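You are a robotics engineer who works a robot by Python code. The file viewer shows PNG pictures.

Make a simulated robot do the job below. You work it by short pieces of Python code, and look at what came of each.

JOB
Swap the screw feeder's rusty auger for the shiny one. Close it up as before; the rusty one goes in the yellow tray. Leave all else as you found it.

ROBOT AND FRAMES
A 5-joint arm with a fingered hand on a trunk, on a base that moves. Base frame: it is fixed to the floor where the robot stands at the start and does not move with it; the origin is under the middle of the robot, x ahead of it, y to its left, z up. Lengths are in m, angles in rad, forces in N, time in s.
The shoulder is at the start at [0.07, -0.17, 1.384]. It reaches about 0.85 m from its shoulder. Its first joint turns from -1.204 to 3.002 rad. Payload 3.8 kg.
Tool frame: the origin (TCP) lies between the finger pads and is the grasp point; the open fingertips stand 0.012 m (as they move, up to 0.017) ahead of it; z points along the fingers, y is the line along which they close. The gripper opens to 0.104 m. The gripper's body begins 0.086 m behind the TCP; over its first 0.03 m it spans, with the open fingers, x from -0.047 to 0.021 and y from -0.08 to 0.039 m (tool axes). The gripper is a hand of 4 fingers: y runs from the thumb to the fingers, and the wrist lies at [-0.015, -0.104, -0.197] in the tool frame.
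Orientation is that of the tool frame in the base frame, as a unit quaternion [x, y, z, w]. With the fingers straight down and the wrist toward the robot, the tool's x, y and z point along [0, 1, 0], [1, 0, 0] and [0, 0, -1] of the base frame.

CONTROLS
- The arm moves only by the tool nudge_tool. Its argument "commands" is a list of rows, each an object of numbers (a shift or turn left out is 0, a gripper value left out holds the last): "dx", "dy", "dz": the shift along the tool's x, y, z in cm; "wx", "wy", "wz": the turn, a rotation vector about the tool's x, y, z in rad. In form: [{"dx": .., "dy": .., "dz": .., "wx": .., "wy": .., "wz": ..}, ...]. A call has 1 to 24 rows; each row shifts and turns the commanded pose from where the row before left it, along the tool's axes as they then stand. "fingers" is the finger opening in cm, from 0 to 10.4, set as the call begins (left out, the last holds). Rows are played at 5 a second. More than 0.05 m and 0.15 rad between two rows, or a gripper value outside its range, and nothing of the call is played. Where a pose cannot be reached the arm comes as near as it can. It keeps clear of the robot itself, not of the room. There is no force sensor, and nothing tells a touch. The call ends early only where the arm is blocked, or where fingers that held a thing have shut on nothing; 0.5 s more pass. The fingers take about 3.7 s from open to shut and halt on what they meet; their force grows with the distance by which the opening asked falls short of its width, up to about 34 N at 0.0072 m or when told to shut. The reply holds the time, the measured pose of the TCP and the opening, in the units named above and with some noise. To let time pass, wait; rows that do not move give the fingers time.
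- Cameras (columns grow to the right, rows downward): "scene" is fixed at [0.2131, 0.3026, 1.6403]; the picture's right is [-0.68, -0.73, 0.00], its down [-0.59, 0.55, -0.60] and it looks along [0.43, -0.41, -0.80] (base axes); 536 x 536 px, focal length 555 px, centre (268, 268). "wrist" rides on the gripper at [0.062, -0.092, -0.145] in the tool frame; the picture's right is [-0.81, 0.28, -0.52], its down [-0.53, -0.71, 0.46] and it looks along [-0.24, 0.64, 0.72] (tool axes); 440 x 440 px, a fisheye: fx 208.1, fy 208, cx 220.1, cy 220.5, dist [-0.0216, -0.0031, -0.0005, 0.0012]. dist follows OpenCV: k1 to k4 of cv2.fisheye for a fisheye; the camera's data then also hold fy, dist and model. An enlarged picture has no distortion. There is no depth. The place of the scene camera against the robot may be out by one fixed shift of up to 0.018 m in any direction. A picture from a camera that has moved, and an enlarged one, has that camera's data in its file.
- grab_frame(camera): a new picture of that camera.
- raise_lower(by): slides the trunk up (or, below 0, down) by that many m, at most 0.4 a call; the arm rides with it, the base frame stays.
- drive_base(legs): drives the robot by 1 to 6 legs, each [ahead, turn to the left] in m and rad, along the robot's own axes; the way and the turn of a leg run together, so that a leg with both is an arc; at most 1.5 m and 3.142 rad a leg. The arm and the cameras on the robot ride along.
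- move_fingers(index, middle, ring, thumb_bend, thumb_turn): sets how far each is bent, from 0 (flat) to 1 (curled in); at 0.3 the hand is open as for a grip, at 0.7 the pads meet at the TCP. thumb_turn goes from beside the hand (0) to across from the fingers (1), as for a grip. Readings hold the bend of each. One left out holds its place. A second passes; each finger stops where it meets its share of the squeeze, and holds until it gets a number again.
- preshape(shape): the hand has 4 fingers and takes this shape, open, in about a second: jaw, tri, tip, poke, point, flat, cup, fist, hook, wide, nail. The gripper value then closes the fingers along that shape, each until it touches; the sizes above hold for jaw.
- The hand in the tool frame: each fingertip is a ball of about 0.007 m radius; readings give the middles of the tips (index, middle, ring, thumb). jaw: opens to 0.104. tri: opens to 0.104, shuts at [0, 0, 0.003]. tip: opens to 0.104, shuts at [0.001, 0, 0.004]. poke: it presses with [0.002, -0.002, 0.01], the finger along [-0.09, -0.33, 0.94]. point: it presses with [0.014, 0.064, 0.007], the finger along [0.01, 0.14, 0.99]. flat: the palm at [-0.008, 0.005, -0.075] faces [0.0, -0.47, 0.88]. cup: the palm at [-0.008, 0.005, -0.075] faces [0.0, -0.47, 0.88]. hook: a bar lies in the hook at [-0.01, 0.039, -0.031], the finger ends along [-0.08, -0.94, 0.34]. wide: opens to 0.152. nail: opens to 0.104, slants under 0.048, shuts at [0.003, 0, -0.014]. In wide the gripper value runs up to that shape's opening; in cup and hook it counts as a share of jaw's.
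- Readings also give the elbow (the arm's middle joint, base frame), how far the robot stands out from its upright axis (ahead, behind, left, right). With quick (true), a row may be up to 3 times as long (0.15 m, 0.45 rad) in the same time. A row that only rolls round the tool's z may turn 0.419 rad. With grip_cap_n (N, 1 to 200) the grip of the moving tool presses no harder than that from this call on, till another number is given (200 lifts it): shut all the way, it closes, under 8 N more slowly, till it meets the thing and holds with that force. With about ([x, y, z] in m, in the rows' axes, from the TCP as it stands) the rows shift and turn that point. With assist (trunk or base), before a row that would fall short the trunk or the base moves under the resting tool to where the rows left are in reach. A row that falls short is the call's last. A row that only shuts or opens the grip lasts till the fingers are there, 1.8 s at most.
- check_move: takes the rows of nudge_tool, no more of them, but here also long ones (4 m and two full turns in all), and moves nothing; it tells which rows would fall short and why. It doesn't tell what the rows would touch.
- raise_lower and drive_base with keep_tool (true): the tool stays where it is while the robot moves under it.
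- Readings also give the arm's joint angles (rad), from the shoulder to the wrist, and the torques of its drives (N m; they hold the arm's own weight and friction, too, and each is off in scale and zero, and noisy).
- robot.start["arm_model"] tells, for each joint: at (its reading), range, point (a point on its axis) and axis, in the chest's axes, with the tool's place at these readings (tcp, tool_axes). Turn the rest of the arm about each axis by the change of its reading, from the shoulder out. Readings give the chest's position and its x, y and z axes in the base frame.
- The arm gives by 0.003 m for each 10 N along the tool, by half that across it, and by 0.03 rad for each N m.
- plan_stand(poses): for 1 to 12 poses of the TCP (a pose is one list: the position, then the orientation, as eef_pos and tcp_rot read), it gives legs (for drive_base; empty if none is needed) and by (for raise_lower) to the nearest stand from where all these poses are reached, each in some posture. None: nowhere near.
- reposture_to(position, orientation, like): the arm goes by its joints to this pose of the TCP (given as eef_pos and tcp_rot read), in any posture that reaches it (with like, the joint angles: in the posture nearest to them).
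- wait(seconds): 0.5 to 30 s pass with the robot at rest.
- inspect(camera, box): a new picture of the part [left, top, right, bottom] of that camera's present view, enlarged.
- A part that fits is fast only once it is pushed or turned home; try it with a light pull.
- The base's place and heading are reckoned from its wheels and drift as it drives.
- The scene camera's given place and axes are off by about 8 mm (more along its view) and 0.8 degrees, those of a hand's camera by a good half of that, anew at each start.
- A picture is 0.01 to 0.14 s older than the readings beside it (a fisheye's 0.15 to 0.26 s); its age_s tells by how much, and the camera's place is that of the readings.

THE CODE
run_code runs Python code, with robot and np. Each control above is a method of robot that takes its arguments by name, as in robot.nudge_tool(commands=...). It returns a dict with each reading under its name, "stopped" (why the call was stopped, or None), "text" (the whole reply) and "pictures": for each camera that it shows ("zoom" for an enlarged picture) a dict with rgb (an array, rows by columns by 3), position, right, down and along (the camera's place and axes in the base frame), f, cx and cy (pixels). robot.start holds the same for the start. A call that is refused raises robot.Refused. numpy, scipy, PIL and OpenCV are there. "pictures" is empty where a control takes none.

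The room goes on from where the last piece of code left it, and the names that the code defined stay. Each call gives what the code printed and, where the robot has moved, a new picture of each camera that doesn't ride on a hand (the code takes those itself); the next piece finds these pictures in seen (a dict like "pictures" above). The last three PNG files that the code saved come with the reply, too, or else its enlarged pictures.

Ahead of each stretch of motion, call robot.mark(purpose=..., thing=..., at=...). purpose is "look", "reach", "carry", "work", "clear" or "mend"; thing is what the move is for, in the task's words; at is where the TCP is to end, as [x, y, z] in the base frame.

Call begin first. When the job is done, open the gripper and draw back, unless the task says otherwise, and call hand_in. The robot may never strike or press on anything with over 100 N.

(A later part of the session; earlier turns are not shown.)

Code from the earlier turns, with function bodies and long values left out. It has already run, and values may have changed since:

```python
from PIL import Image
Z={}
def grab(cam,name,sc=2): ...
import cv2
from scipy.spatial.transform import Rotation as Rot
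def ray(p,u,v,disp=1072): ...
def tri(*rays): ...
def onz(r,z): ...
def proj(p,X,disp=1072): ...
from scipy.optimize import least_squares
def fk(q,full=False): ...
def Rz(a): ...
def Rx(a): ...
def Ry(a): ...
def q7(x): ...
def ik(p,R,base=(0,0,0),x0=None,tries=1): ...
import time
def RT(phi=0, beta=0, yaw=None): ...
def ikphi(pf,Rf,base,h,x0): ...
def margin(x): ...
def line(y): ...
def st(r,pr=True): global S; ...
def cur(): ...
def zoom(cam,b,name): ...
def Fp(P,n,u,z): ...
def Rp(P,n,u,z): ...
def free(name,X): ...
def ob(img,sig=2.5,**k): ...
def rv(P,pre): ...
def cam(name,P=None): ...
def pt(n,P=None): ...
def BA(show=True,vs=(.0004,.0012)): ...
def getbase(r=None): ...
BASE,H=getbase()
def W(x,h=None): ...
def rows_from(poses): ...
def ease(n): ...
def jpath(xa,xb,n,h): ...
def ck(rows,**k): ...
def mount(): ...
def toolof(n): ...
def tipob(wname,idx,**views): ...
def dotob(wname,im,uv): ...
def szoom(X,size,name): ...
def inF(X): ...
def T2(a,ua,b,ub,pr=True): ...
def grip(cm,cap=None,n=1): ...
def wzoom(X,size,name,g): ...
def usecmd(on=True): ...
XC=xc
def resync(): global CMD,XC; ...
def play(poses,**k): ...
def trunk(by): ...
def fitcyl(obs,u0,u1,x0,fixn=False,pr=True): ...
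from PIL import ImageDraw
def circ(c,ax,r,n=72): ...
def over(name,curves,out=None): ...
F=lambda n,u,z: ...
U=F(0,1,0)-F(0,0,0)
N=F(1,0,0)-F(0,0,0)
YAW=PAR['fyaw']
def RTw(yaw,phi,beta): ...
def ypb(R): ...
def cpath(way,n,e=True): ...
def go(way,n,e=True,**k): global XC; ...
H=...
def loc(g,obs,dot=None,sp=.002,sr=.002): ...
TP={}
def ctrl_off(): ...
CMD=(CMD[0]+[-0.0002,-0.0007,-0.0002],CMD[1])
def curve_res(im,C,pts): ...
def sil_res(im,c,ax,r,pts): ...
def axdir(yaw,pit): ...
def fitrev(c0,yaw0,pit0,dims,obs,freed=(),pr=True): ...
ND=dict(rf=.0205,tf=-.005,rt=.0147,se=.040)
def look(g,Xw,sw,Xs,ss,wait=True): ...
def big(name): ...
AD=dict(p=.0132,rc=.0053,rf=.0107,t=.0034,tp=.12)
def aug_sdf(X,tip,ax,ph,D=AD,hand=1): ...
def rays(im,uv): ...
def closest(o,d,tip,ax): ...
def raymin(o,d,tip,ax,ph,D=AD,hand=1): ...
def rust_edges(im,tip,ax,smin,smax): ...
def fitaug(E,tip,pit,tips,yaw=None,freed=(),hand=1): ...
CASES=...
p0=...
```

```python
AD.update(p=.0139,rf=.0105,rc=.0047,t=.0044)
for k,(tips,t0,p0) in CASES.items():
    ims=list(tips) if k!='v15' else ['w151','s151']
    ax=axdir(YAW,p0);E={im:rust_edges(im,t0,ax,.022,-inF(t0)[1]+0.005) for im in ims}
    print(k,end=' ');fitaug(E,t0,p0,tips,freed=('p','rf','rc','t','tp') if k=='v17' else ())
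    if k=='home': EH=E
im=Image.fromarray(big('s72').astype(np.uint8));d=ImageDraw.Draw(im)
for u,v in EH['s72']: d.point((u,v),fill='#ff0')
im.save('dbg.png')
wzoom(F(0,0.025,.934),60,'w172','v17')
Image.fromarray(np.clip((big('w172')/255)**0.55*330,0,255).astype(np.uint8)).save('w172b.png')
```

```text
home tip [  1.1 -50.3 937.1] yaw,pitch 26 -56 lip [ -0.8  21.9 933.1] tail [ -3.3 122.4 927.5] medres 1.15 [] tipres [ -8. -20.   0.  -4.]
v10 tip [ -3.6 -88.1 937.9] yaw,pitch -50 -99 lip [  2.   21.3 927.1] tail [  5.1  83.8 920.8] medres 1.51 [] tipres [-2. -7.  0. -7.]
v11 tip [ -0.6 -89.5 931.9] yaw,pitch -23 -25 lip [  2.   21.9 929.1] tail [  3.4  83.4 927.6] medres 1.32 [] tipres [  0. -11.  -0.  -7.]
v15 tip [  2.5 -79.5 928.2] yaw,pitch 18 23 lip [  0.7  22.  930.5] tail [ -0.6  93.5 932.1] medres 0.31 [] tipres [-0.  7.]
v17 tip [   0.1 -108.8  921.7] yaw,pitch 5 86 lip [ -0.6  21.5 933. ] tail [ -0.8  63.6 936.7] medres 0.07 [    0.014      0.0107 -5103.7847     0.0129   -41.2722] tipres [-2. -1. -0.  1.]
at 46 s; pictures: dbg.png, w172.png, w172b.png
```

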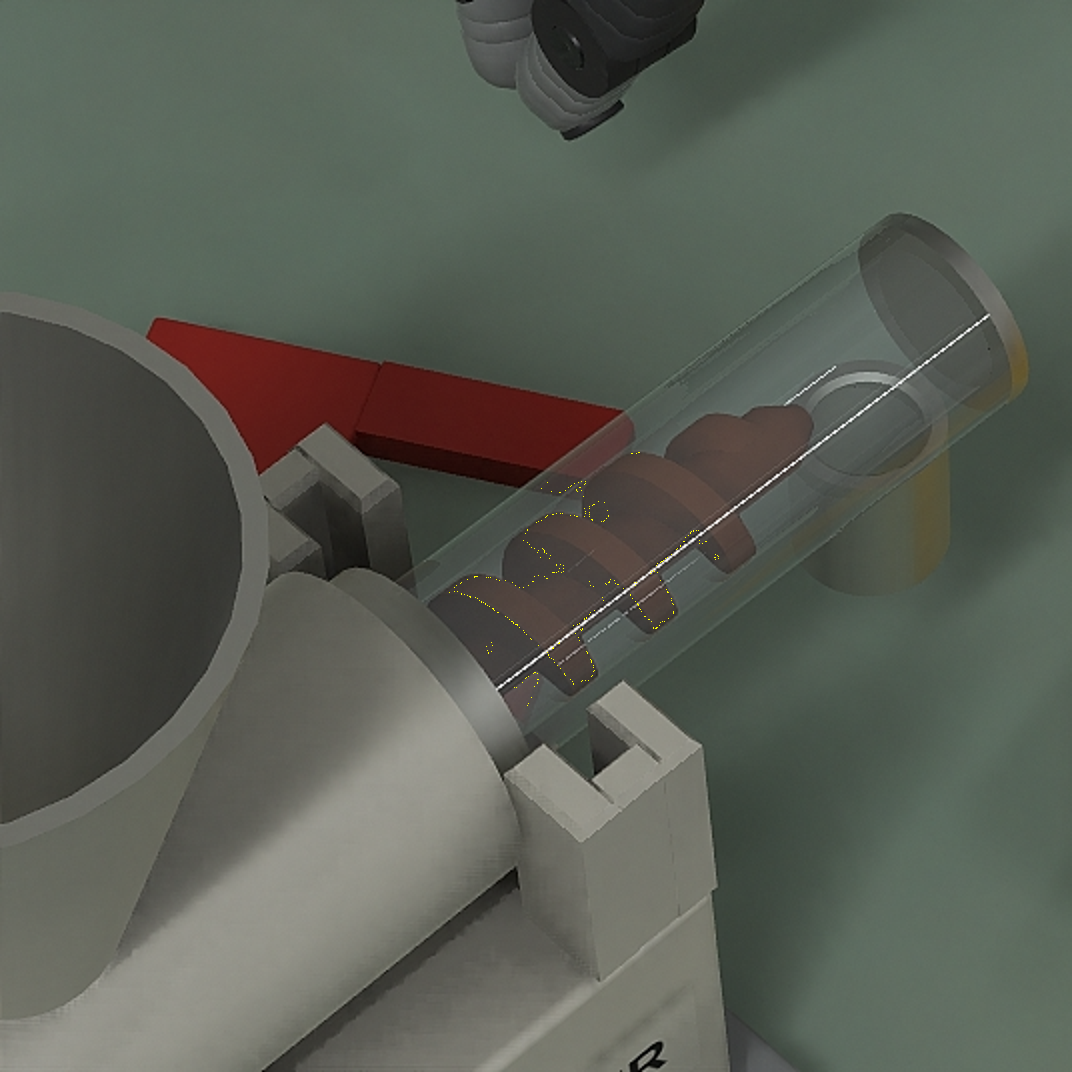

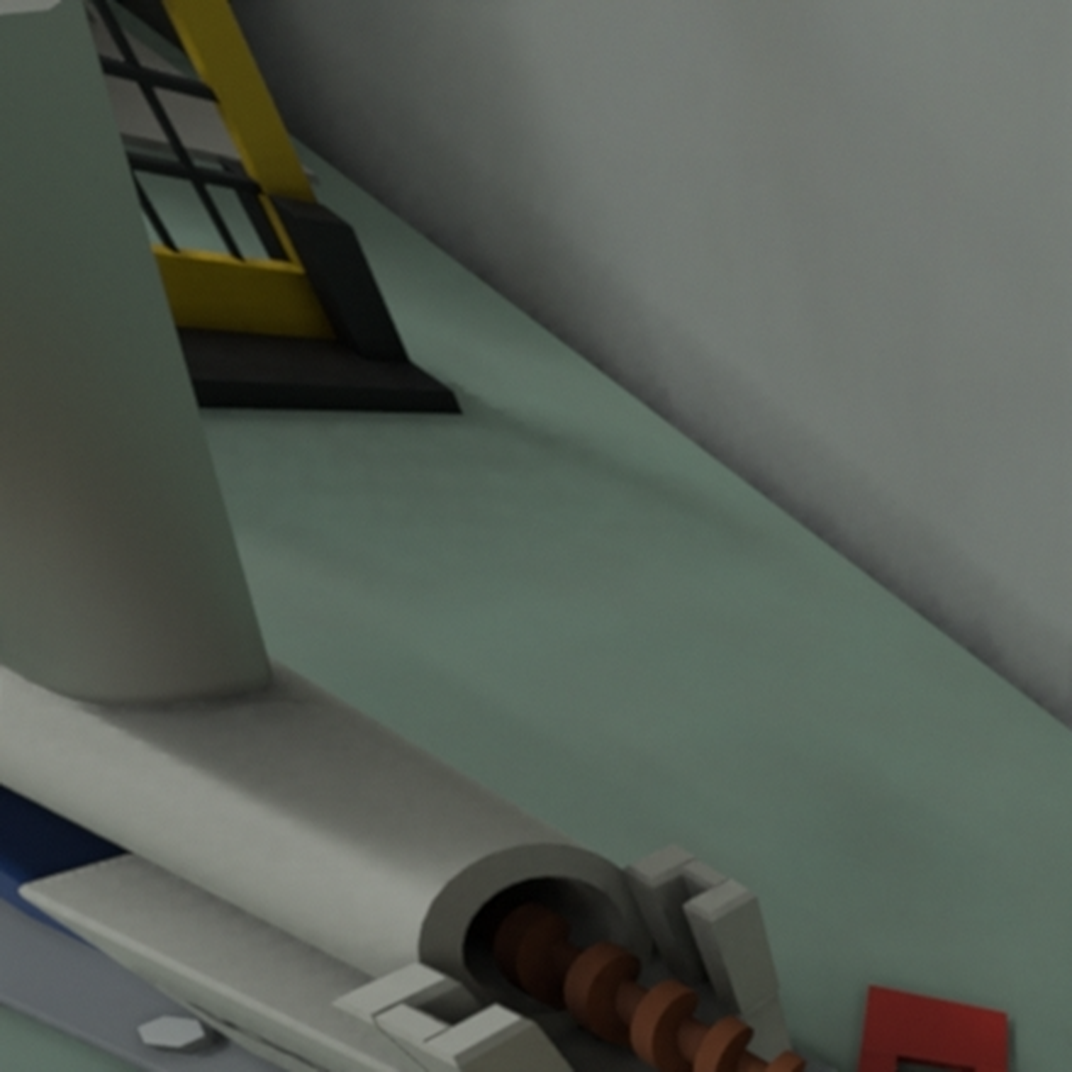

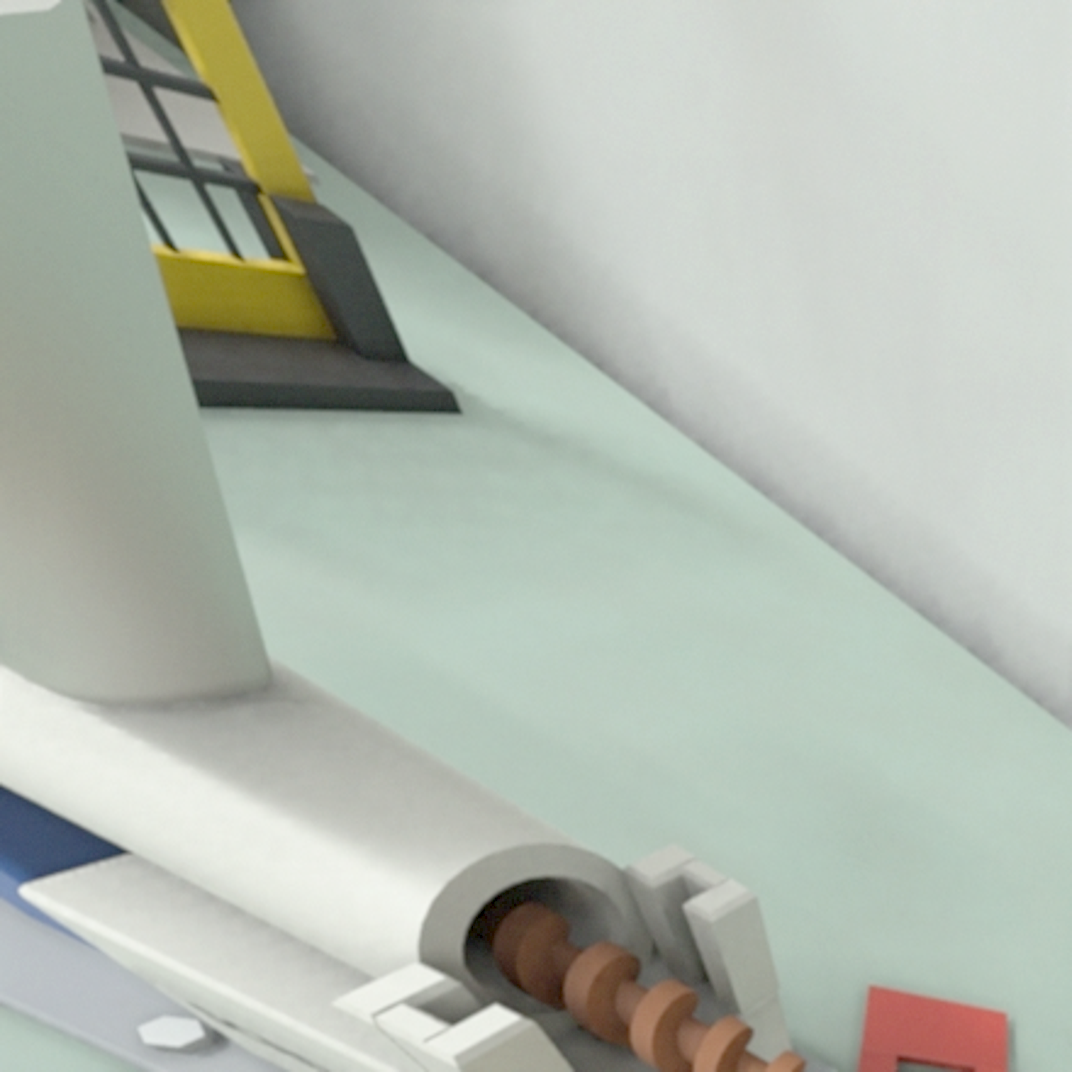

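```python
p,R=TP['v17']
c,ax,d=fitrev(F(0,-.116,.922),YAW,0,ND,[
 ('w171','c',0,'rf',[(963,935),(1024,827),(1066,762)]),('w171','c','tf','rf',[(997,956),(1058,858)]),
 ('s171','c','tf','rf',[(772,277),(875,360),(901,432)]),('s171','c',0,'rf',[(724,322),(733,299),(877,450),(866,473)]),
 ('w171','c','se','rt',[(850,627),(774,716),(746,786)]),('s171','c','se','rt',[(594,445),(687,506),(694,573)]),
 ('s171','s',0,'rt',[(620,425),(722,346),(803,282),(1030,107),(720,553),(850,450),(902,409),(1020,314)]),('w171','s',0,'rt',[(870,638),(1060,745),(780,806),(960,907)])])
a=R.T@ax;q=R.T@(c-p);print('in tool: flange',q,'axis',a,'at x=0',q-a*q[0]/a[0],'mouth',inF(c+0.042*ax))
print(inF(CMD[0]),ypb(CMD[1]))
```

```text
F [   0.2 -116.1  922.2] yaw-f,pitch mrad -4.8 -12.3 {} sd [0.3 0.2 0.5 6.1 9.7] 
 res [ 1. -1.  0.  2. -3.  1. -3. -1.  1.  3. -1. -0.  1.  2. -2.  2.  2. -1.  1.  1.  2. -0. -2. -0.  0.  0. -2. -2.  2.  8.]
in tool: flange [ 0.0507 -0.0021  0.0027] axis [0.9973 0.0048 0.0731] at x=0 [ 0.     -0.0023 -0.001 ] mouth [ 0.0004 -0.0741  0.9217]
[ 0.0018 -0.1687  0.9222] [ 0.0302 -0.11    0.06  ]
at 46 s; pictures: none, as the robot has not moved
```

```python
p0=CMD[0].copy()
way=[(p0+0.022*U+[0,0,0.0031],YAW,0.04),(p0+0.036*U+[0,0,0.0052],YAW,0.035),(p0+0.060*U+[0,0,0.0098],YAW,0.02)]
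robot.mark(purpose='mend',thing='rusty auger',at=list(way[-1][0]))
r=go(way,12)
look(18,F(0,-0.02,.93),130,F(0,-0.03,.94),100)
```

```text
phi [-0.083, -0.051, -0.019, 0.009, 0.032, 0.051, 0.067, 0.082, 0.094, 0.104, 0.111, 0.115]
t 49.2 stop None p [0.6348, -0.0701, 0.9322] q [0.695, 0.717, 0.045, 0.032] gap 0.0227 
  j [-0.873, 2.046, 0.0, 1.581, 0.0, -0.124, 2.183] tq [11.28, 7.56, 0.23, -1.85, -0.12, -0.41, 0.15] 
  base [0.0149, 0.3129, 0.198] chest [0.019, 0.3129, 1.2503] bend [0.61, 0.61, 1.0, 0.6, 1.0]
  err mm [ 1.8 -0.4  0.2] mrad [-3.4  6.  -0.3]
gap 0.0227 [[0.0089, 0.0173, 0.004], [-0.0074, 0.0188, 0.0039], [-0.0262, -0.0044, -0.0644], [-0.0001, -0.0211, 0.0024]]
at 50 s; pictures: scene, w181.png, s181.png
```

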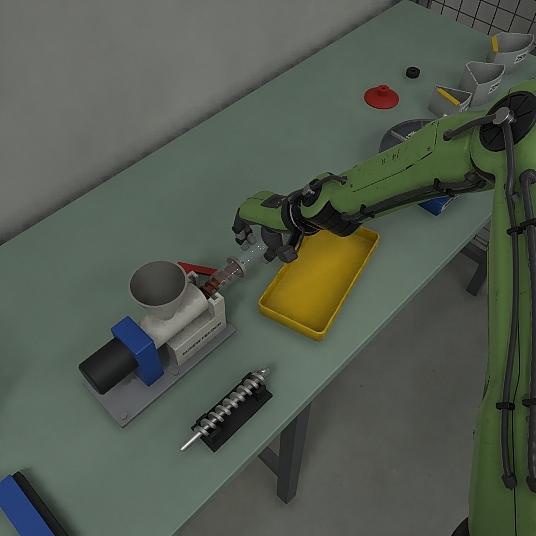

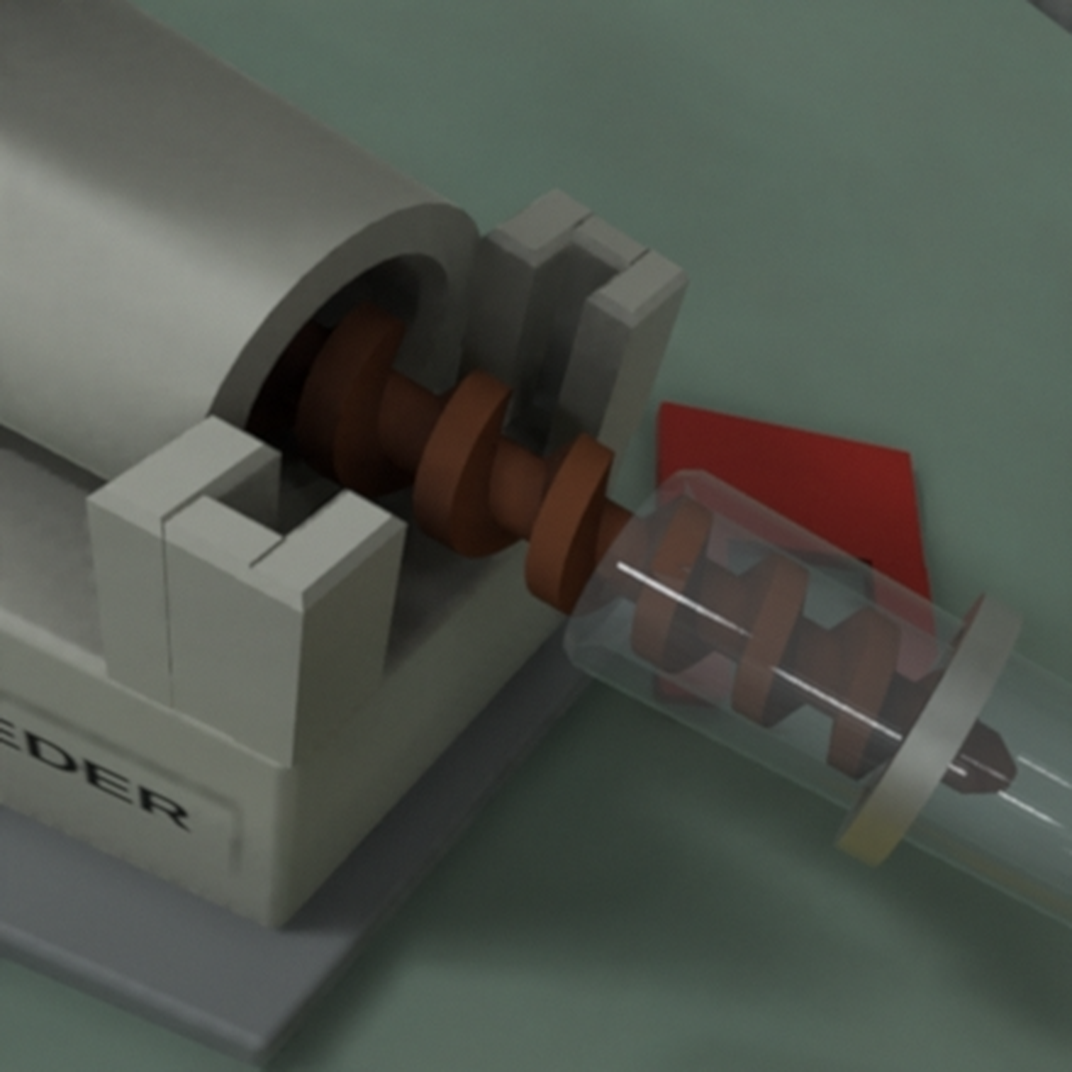

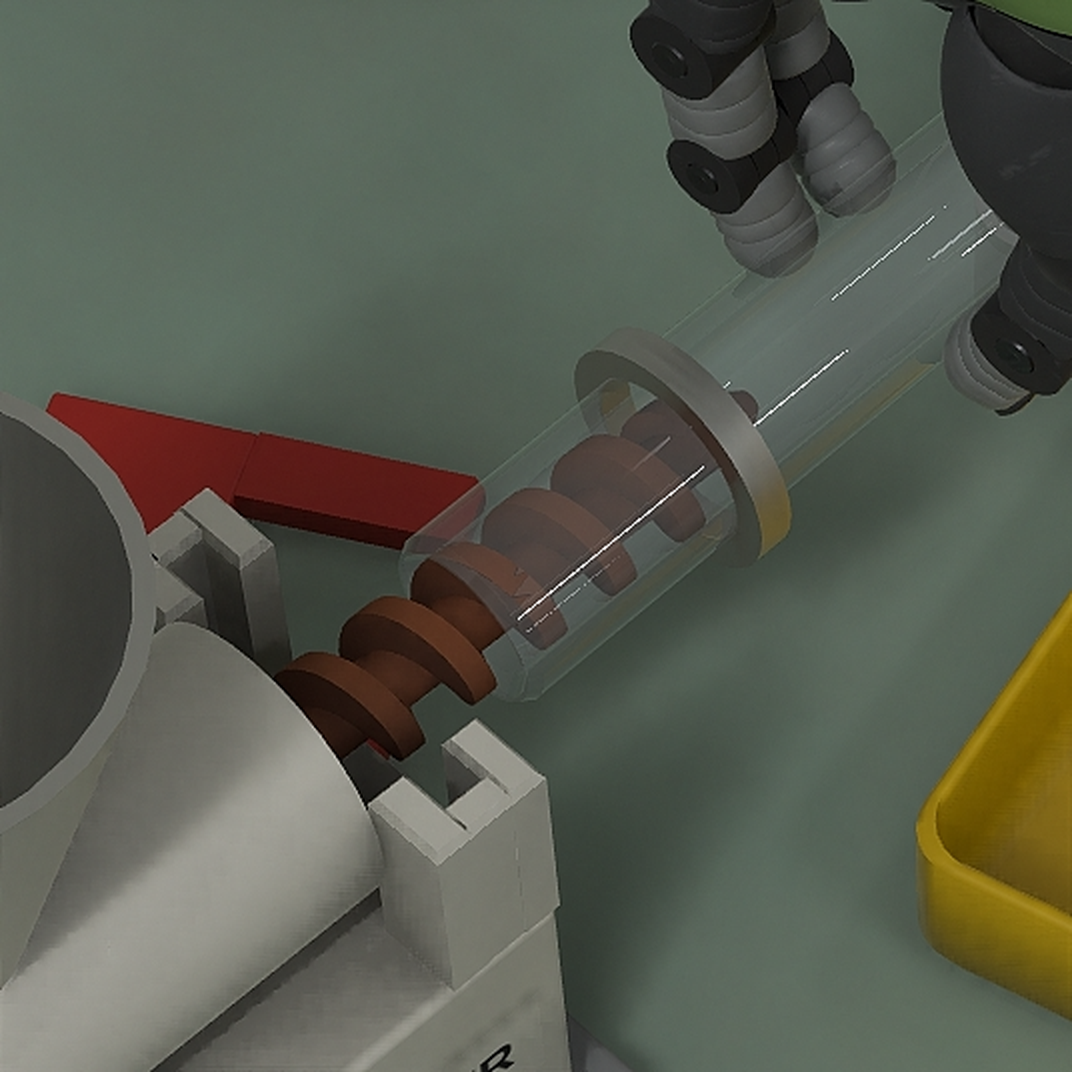

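```python
p,R=loc('v18',dict(w181=dict(o_nof=(303,610),o_nob=(88,499),o_nib=(213,415),o_nif=(406,523),o_fob=(556,188),o_fof=(689,277),o_fif=(633,327),pl_nf=(262,1048),o_nof0=(294,764))))
c,ax,d=fitrev(F(0,-.058,.93),YAW,0,ND,[
 ('w181','c',0,'rf',[(985,591),(834,843),(901,738)]),('w181','c','tf','rf',[(1024,614),(877,869),(946,766)]),
 ('s181','c','tf','rf',[(628,326),(756,425),(792,510)]),('s181','c',0,'rf',[(574,377),(584,353),(762,540),(747,567)]),
 ('w181','c','se','rt',[(700,469),(618,565),(574,662)]),('s181','c','se','rt',[(406,540),(519,620),(534,700)]),
 ('s181','s',0,'rt',[(490,473),(572,407),(668,333),(938,116),(560,679),(725,545),(795,489),(940,368)]),('w181','s',0,'rt',[(720,480),(960,617),(1025,652),(1070,679),(600,678),(840,803),(915,845),(1070,927)])])
a=R.T@ax;q=R.T@(c-p);print('in tool: flange',q,'axis',a,'at x=0',q-a*q[0]/a[0],'mouth',inF(c+0.042*ax))
t0=T2('s181',(748,402),'w181',(1010,776));t0=F(0.001,-.066,.929)
E={im:rust_edges(im,t0,axdir(YAW,.03),.056,.076) for im in ('w181','s181')}
E['s181']=np.r_[E['s181'],np.repeat([(568,630),(546,650),(637,575),(616,594),(706,522),(686,542),(483,530),(528,488),(552,478),(600,434)],8,0)]
E['w181']=np.r_[E['w181'],np.repeat([(764,727),(737,711),(829,763),(857,779),(808,570),(784,558),(713,514),(900,624)],8,0)]
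fitaug(E,t0,.03,dict(s181=(748,402),w181=(1010,776)));
for du,be,dz in ((0,0.09,-0.006),(-.03,0.09,-0.008),(-.06,0.09,-0.009)):
    print(du,be,[(ph,round(float(ik(CMD[0]+du*U+[0,0,dz],RT(ph,be),BASE,XC)[0][5]),4)) for ph in (-0.2,-0.1,0,0.1)])
```

```text
loc v18 true-cmd mm [1.3 1.  0.9] mrad [ 0.8  1.2 -0.1] F [   3.1 -107.7  932.9] res [ 0.3 -0.2  1.2 -0.7  0.6  0.1 -0.1 -0.6 -0.7  0.7  0.3 -0.3 -0.2 -0.6 -0.4  0.  -1.5  1.9]
F [  0.5 -57.1 932.4] yaw-f,pitch mrad 1.1 -27.6 {} sd [ 0.3  0.1  0.4  6.5 10.3] 
 res [ 1.  0. -1. -1.  3. -1. -1.  1. -1.  2.  2. -0. -1. -0.  3. -0.  2.  2.  1.  2.  2.  0.  1. -0.  1.  3.  1. -1.  0.  3.  2.  1.  0.  2.  3.]
in tool: flange [ 0.0506 -0.0027  0.0013] axis [ 0.9988 -0.0044  0.0481] at x=0 [ 0.     -0.0025 -0.0012] mouth [ 0.0004 -0.0151  0.9312]
[ 0.6311 -0.035   0.9306] F [  1.  -74.  930.6] [0.0, 0.0]
tip [  0.1 -73.7 931.4] yaw,pitch -2 16 lip [  0.3  22.  933. ] tail [  0.5  99.3 934.3] medres 0.11 [] tipres [ 3.  0. -1.  1.]
0 0.09 [(-0.2, 1.2738), (-0.1, 1.2628), (0, 1.2497), (0.1, 1.2359)]
-0.03 0.09 [(-0.2, 1.2616), (-0.1, 1.2535), (0, 1.2431), (0.1, 1.232)]
-0.06 0.09 [(-0.2, 1.246), (-0.1, 1.2411), (0, 1.2336), (0.1, 1.2252)]
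at 50 s; pictures: none, as the robot has not moved
```

```python
robot.mark(purpose='work',thing='clear nozzle of the screw feeder',at=list(CMD[0]-0.066*U+[0,0,-0.011]))
trunk(-0.009)
p0=CMD[0].copy()
r=go([(p0-0.001*U+[0,0,0.0015],YAW,0.085),(p0-0.024*U+[0,0,-0.0005],YAW,0.11)],7)
look(19,F(0,-0.04,.93),130,F(0,-0.03,.94),100)
```

```text
t 50.5 stop None p [0.6348, -0.0694, 0.9238] q [0.695, 0.717, 0.047, 0.032] gap 0.0227 
  j [-0.871, 2.046, 0.0, 1.581, 0.0, -0.124, 2.183] tq [10.18, 7.49, 0.33, -2.29, -0.11, -0.56, 0.16] 
  base [0.0149, 0.3129, 0.198] chest [0.0201, 0.3141, 1.2402] bend [0.61, 0.61, 1.0, 0.6, 1.0]
  H 1.24 [-0.692, 0.248] err mm [1.8 0.3 0.8] mrad [-0.5  3.3 -0.2]
phi [0.1, 0.073, 0.056, 0.04, 0.022, 0.003, -0.012]
t 52.4 stop None p [0.6358, -0.0935, 0.9235] q [0.694, 0.718, 0.033, -0.046] gap 0.0228 
  j [-0.939, 2.086, 0.0, 1.368, 0.0, 0.188, 2.288] tq [10.83, 7.59, 0.41, -3.23, -0.11, -0.31, 0.15] 
  base [0.0149, 0.3129, 0.198] chest [0.0183, 0.3119, 1.239] bend [0.61, 0.62, 1.0, 0.6, 1.0]
  err mm [2.1 0.2 1. ] mrad [1.9 4.7 4.7]
gap 0.0228 [[0.0089, 0.0173, 0.004], [-0.0074, 0.0188, 0.0039], [-0.0262, -0.0044, -0.0644], [-0.0001, -0.0211, 0.0024]]
at 53 s; pictures: scene, w191.png, s191.png
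```

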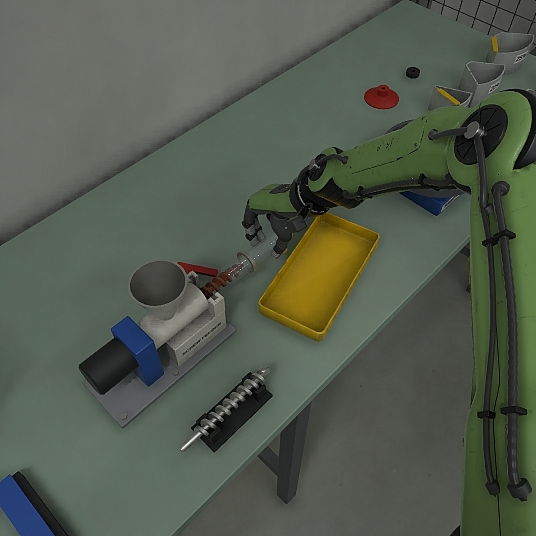

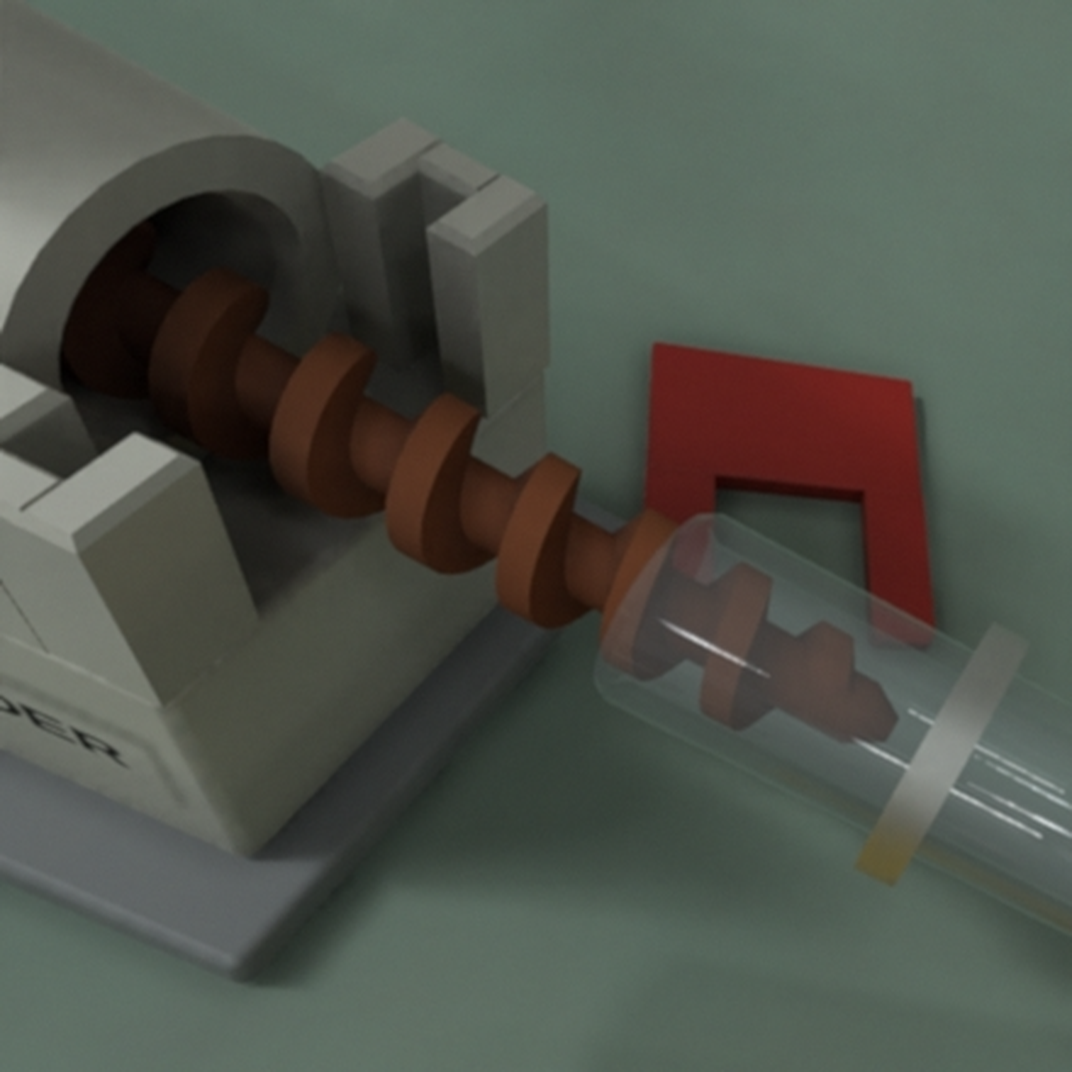

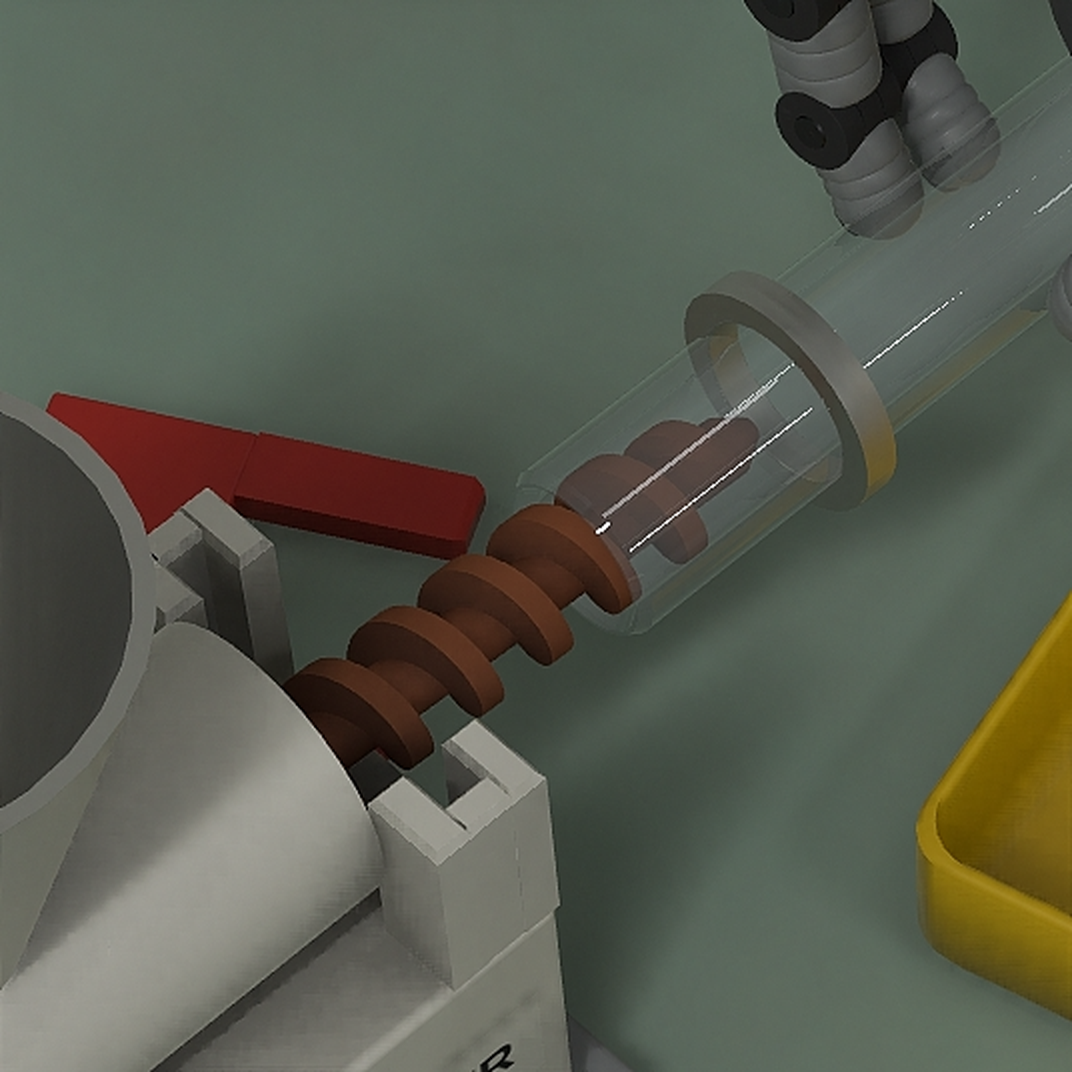

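```python
p0=CMD[0].copy()
r=go([(p0-0.016*U+[0,0,-0.002],YAW,0.122),(p0-0.027*U+[0,0,-0.0025],YAW,0.10)],6)
look(20,F(0,-0.05,.93),130,F(0,-0.03,.94),100)
```

```text
phi [-0.035, -0.07, -0.109, -0.139, -0.126, -0.11]
t 54.3 stop None p [0.6365, -0.1202, 0.9205] q [0.697, 0.714, -0.004, -0.075] gap 0.0227 
  j [-1.031, 2.135, 0.0, 1.196, 0.0, 0.365, 2.342] tq [11.77, 6.26, -0.04, -4.11, -0.12, -0.33, 0.13] 
  base [0.0149, 0.3129, 0.198] chest [0.0181, 0.3117, 1.2393] bend [0.61, 0.62, 1.0, 0.6, 1.0]
  err mm [2.  0.5 0.5] mrad [ 2.2  0.6 -0.7]
gap 0.0227 [[0.0089, 0.0173, 0.004], [-0.0074, 0.0188, 0.0039], [-0.0262, -0.0044, -0.0644], [-0.0001, -0.0211, 0.0024]]
at 55 s; pictures: scene, w201.png, s201.png
```

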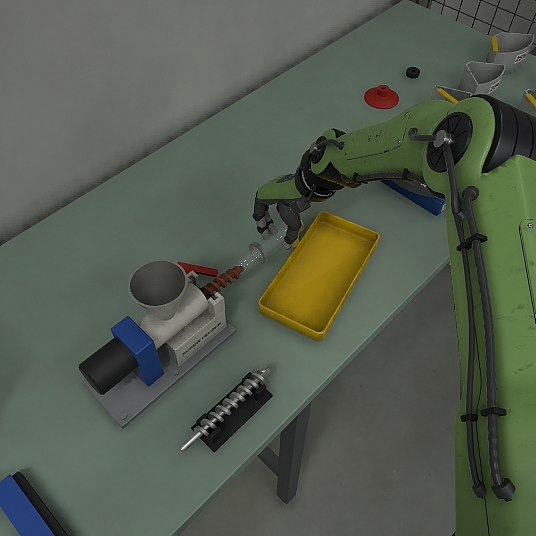

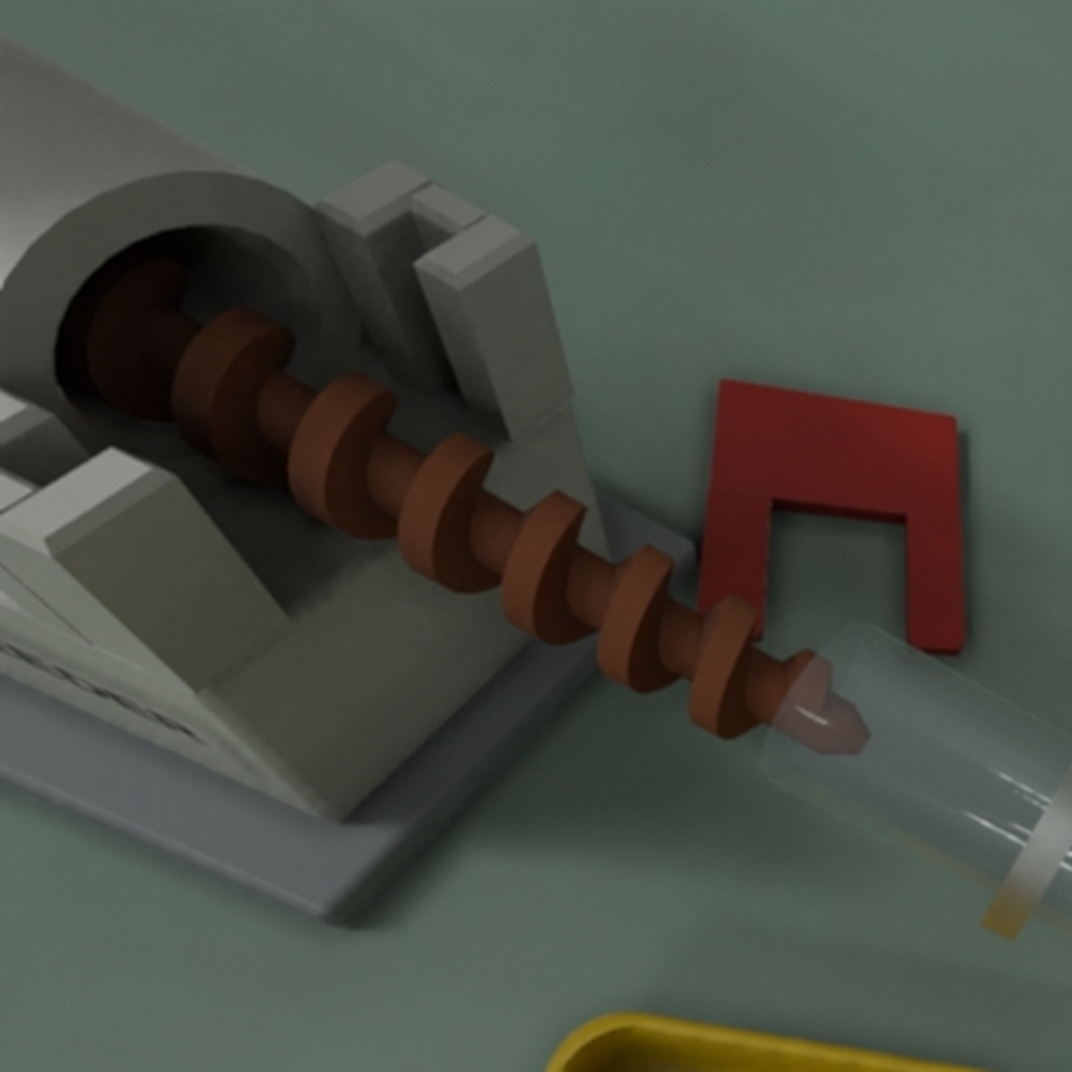

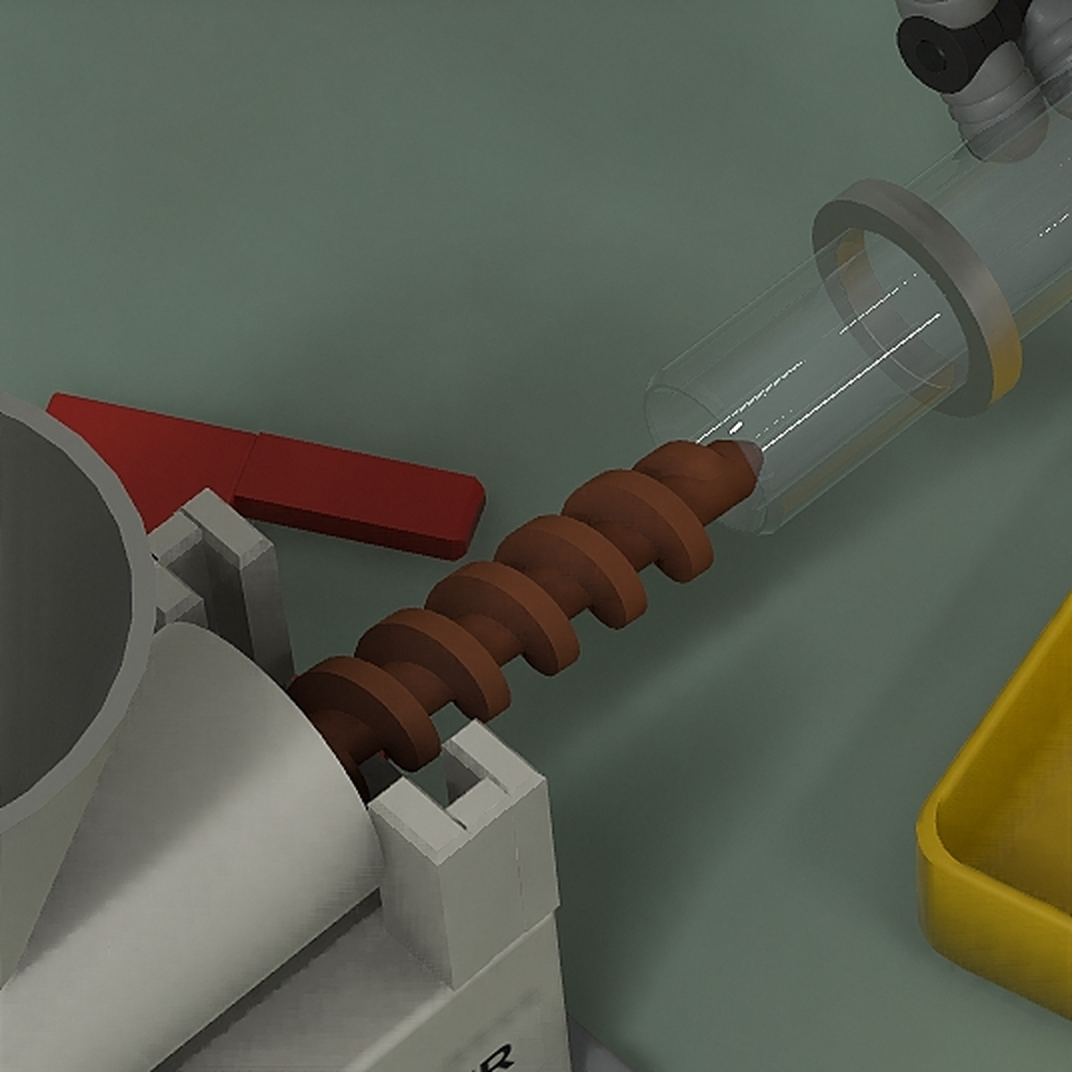

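```python
loc('v20',dict(w201=dict(o_nof=(52,555),o_nif=(170,475),o_fob=(397,160),o_fof=(536,242),o_fif=(461,288),pl_nf=(326,913),o_nof0=(199,692))))
t0=F(0.0,-.075,.92)
E={im:rust_edges(im,t0,axdir(YAW,.11),.022,.076) for im in ('w201','s201')}
fitaug(E,t0,.11,dict(s201=(755,451),w201=(866,742)))
p0=CMD[0].copy()
r=go([(p0-0.002*U,YAW,0.0)],4)
look(21,F(0,-0.05,.93),130,F(0,-0.03,.94),100)
```

```text
loc v20 true-cmd mm [1.5 1.4 0.8] mrad [ 0.6  0.2 -0.1] F [   3.3 -158.4  920.8] res [-0.3 -0.1  1.6 -0.2  0.9  0.5 -0.7 -1.2 -0.6  0.  -0.4 -0.3 -0.6  0.9]
tip [  1.7 -75.6 915.9] yaw,pitch 20 150 lip [ -0.2  20.9 930.5] tail [ -1.6  95.5 941.8] medres 0.12 [] tipres [ 1.  0. -3.  0.]
phi [-0.051, 0.015, 0.061, 0.084]
t 56.0 stop None p [0.6362, -0.1226, 0.9219] q [0.698, 0.714, 0.03, 0.03] gap 0.0227 
  j [-0.906, 2.011, 0.0, 1.415, 0.0, 0.021, 2.143] tq [10.41, 7.67, 0.01, -2.59, -0.16, -0.56, 0.07] 
  base [0.0149, 0.3129, 0.198] chest [0.0186, 0.3128, 1.2423] bend [0.61, 0.62, 1.0, 0.6, 1.0]
  err mm [1.6 0.1 1.9] mrad [-0.9 -1.4 -7.6]
gap 0.0227 [[0.0089, 0.0173, 0.004], [-0.0074, 0.0188, 0.0039], [-0.0262, -0.0044, -0.0644], [-0.0001, -0.0211, 0.0024]]
at 57 s; pictures: scene, w211.png, s211.png
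```

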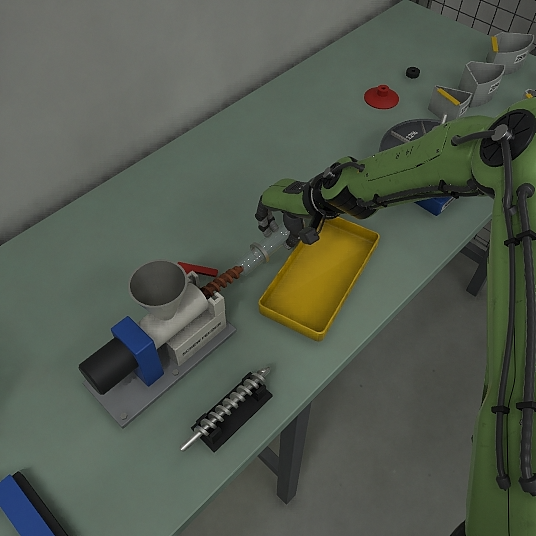

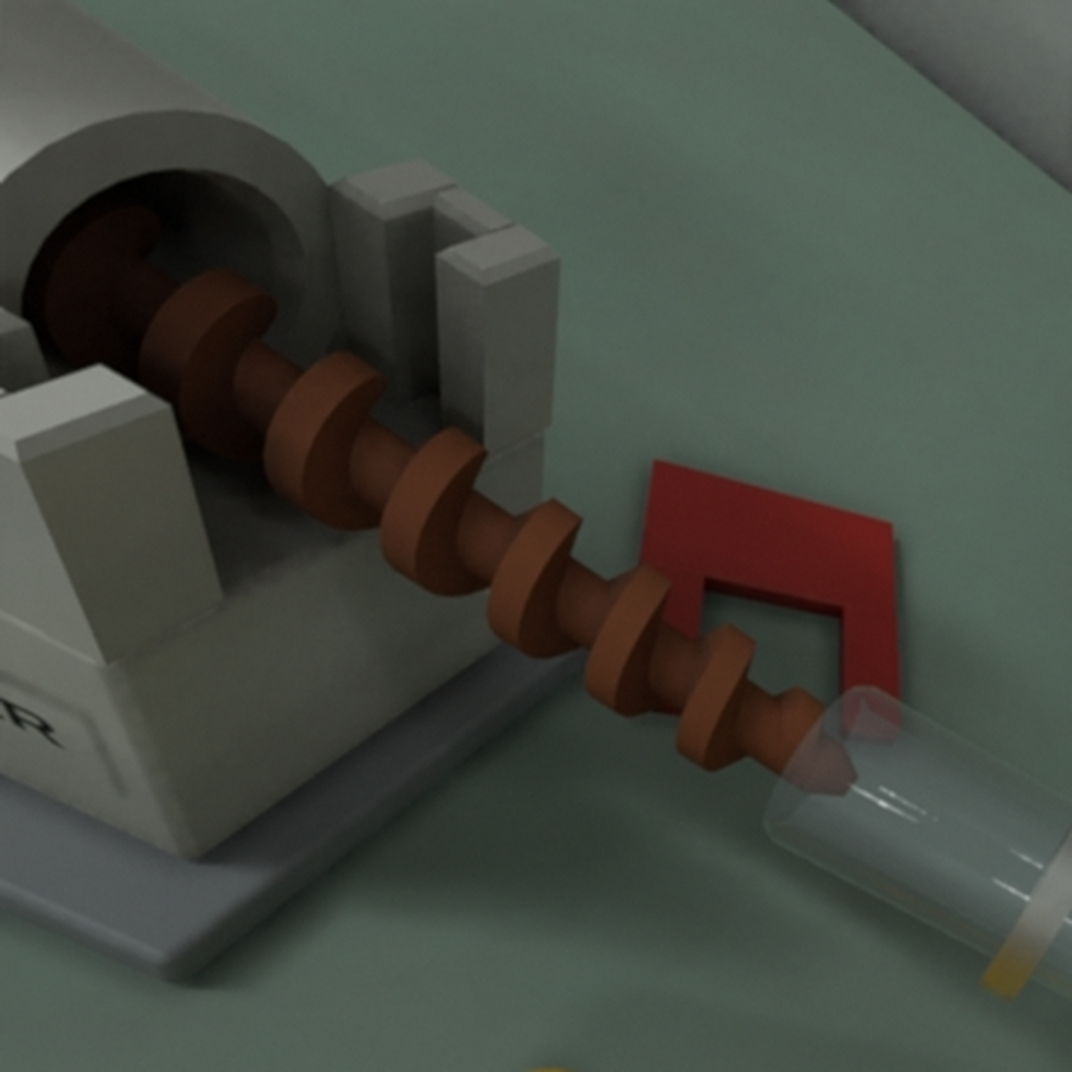

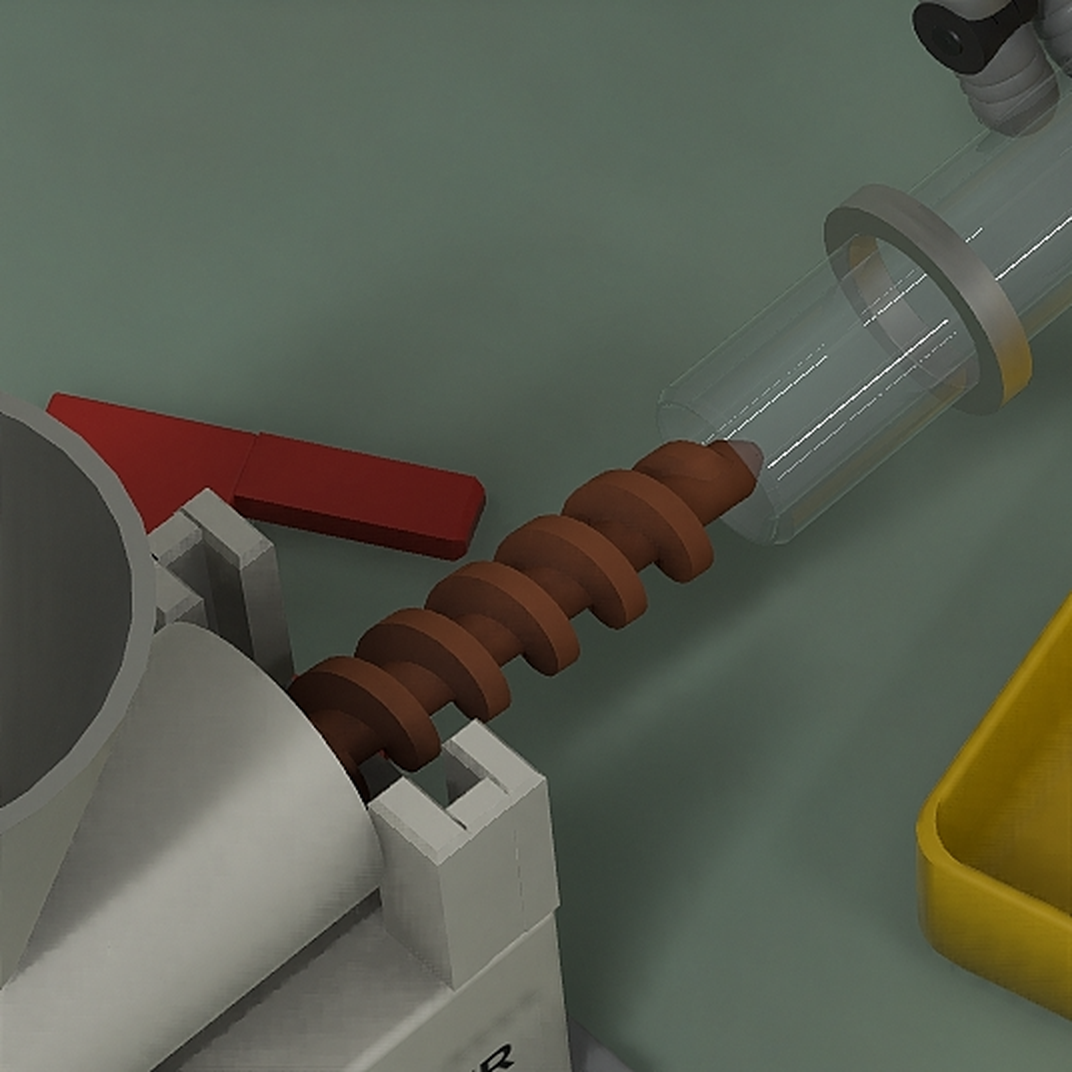

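```python
def sync(pr=True):
    """read the controller's commanded pose through check_move (moves nothing)"""
    global CMD,XC,H
    rs=np.random.RandomState(1);D=[]
    for k in range(10):
        d=rs.uniform(-.8,.8,3);w=rs.randn(3);w*=rs.uniform(1,3)/np.linalg.norm(w)
        o=robot.check_move(commands=[dict(zip(['dx','dy','dz','wx','wy','wz'],map(float,np.r_[d*100,w])))])
        D.append((d,Rot.from_rotvec(w).as_matrix(),np.array(o['fingertips at the last pose, as now bent (base frame)'])))
    def f(x):
        R=Rot.from_rotvec(x[3:6]).as_matrix()@CMD[1];t=x[6:].reshape(4,3)
        return np.concatenate([(x[:3]+(d+t@Rw.T)@R.T-T).ravel() for d,Rw,T in D])
    s=least_squares(f,np.r_[CMD[0],0,0,0,np.ravel(S['fingertips'])])
    assert np.abs(s.fun).max()<0.002,np.abs(s.fun).max()
    dp=s.x[:3]-CMD[0];CMD=(s.x[:3],Rot.from_rotvec(s.x[3:6]).as_matrix()@CMD[1])
    x,e=ik(CMD[0],CMD[1],BASE,XC)
    if pr: print('sync dp',(dp*1e3).round(1),'dr',(s.x[3:6]*1e3).round(1),'H model',round(x[5],4),'H',round(H,4),'chest',S['chest position'][2],S['trunk travel left (down, up)'],'res',np.abs(s.fun).max().round(4))
    XC=np.r_[x[:5],H]
    return s.x[6:].reshape(4,3)
t=time.time();print(sync(),time.time()-t)
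def spout(c,ax,roll,s,L):
    e1=np.cross(ax,[0,0,1]);e1/=np.linalg.norm(e1);dn=np.cross(ax,e1);d=dn*np.cos(roll)+e1*np.sin(roll)
    return c+s*ax+L*d,d
c7,ax7=F(0.0,.0205,.9362),axdir(YAW-0.005,.02)
p,R=TP['v14'];c14=p+R@[0.0507,-0.0021,0.0027];ax14=R@[0.9973,0.0048,0.0731]
def f(x):
    s,L,rs_,r0,r7,r14=x;r=[]
    b,d=spout(c7,ax7,r0,s,L)
    r+=[curve_res('s1',circ(b,d,rs_),[(827,480),(805,520),(750,536),(700,522)]),sil_res('s1',b,d,rs_,[(826,400)]),curve_res('w21',circ(b,d,rs_),[(688,820),(705,870),(735,893)])]
    b,d=spout(c7,ax7,r7,s,L)
    r+=[curve_res('s72',circ(b,d,rs_),[(950,540),(928,580),(872,597),(825,585)]),sil_res('s72',b,d,rs_,[(946,460)]),curve_res('w81',circ(b,d,rs_),[(640,850)]),sil_res('w81',b,d,rs_,[(690,782)])]
    b,d=spout(c14,ax14,r14,s,L)
    r+=[curve_res('s142',circ(b,d,rs_),[(762,525),(745,555),(700,567),(680,565)]),sil_res('s142',b,d,rs_,[(743,415)])]
    return np.concatenate(r)
s=least_squares(f,[-.081,.036,.011,0,-.05,-.28],x_scale=[.001]*3+[.03]*3);print(s.x,s.fun.round())
SP=s.x[:3];b,d=spout(c14,ax14,s.x[5],*SP[:2]);print('spout dir in tool',R.T@d,R.T@(b-p))
```

```text
sync dp [1.5 0.2 0.7] dr [0.5 0.2 0. ] H model 1.2393 H 1.24 chest 1.2423 [-0.692, 0.248] res 0.0006
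[[ 0.0091  0.0181  0.004 ]
 [-0.0079  0.0179  0.004 ]
 [-0.026  -0.0042 -0.0649]
 [ 0.0001 -0.0209  0.0027]] 6.088013410568237
[-0.0812  0.0365  0.0103 -0.0141 -0.0361 -0.1925] [-1. -3. -1. -2.  3.  2.  1.  4. -1. -1.  0. -1.  1.  4.  2.  1. -4. -1.  0. -7.]
spout dir in tool [-0.0726 -0.0719  0.9948] [-0.033  -0.0051  0.0331]
at 57 s; pictures: scene
```

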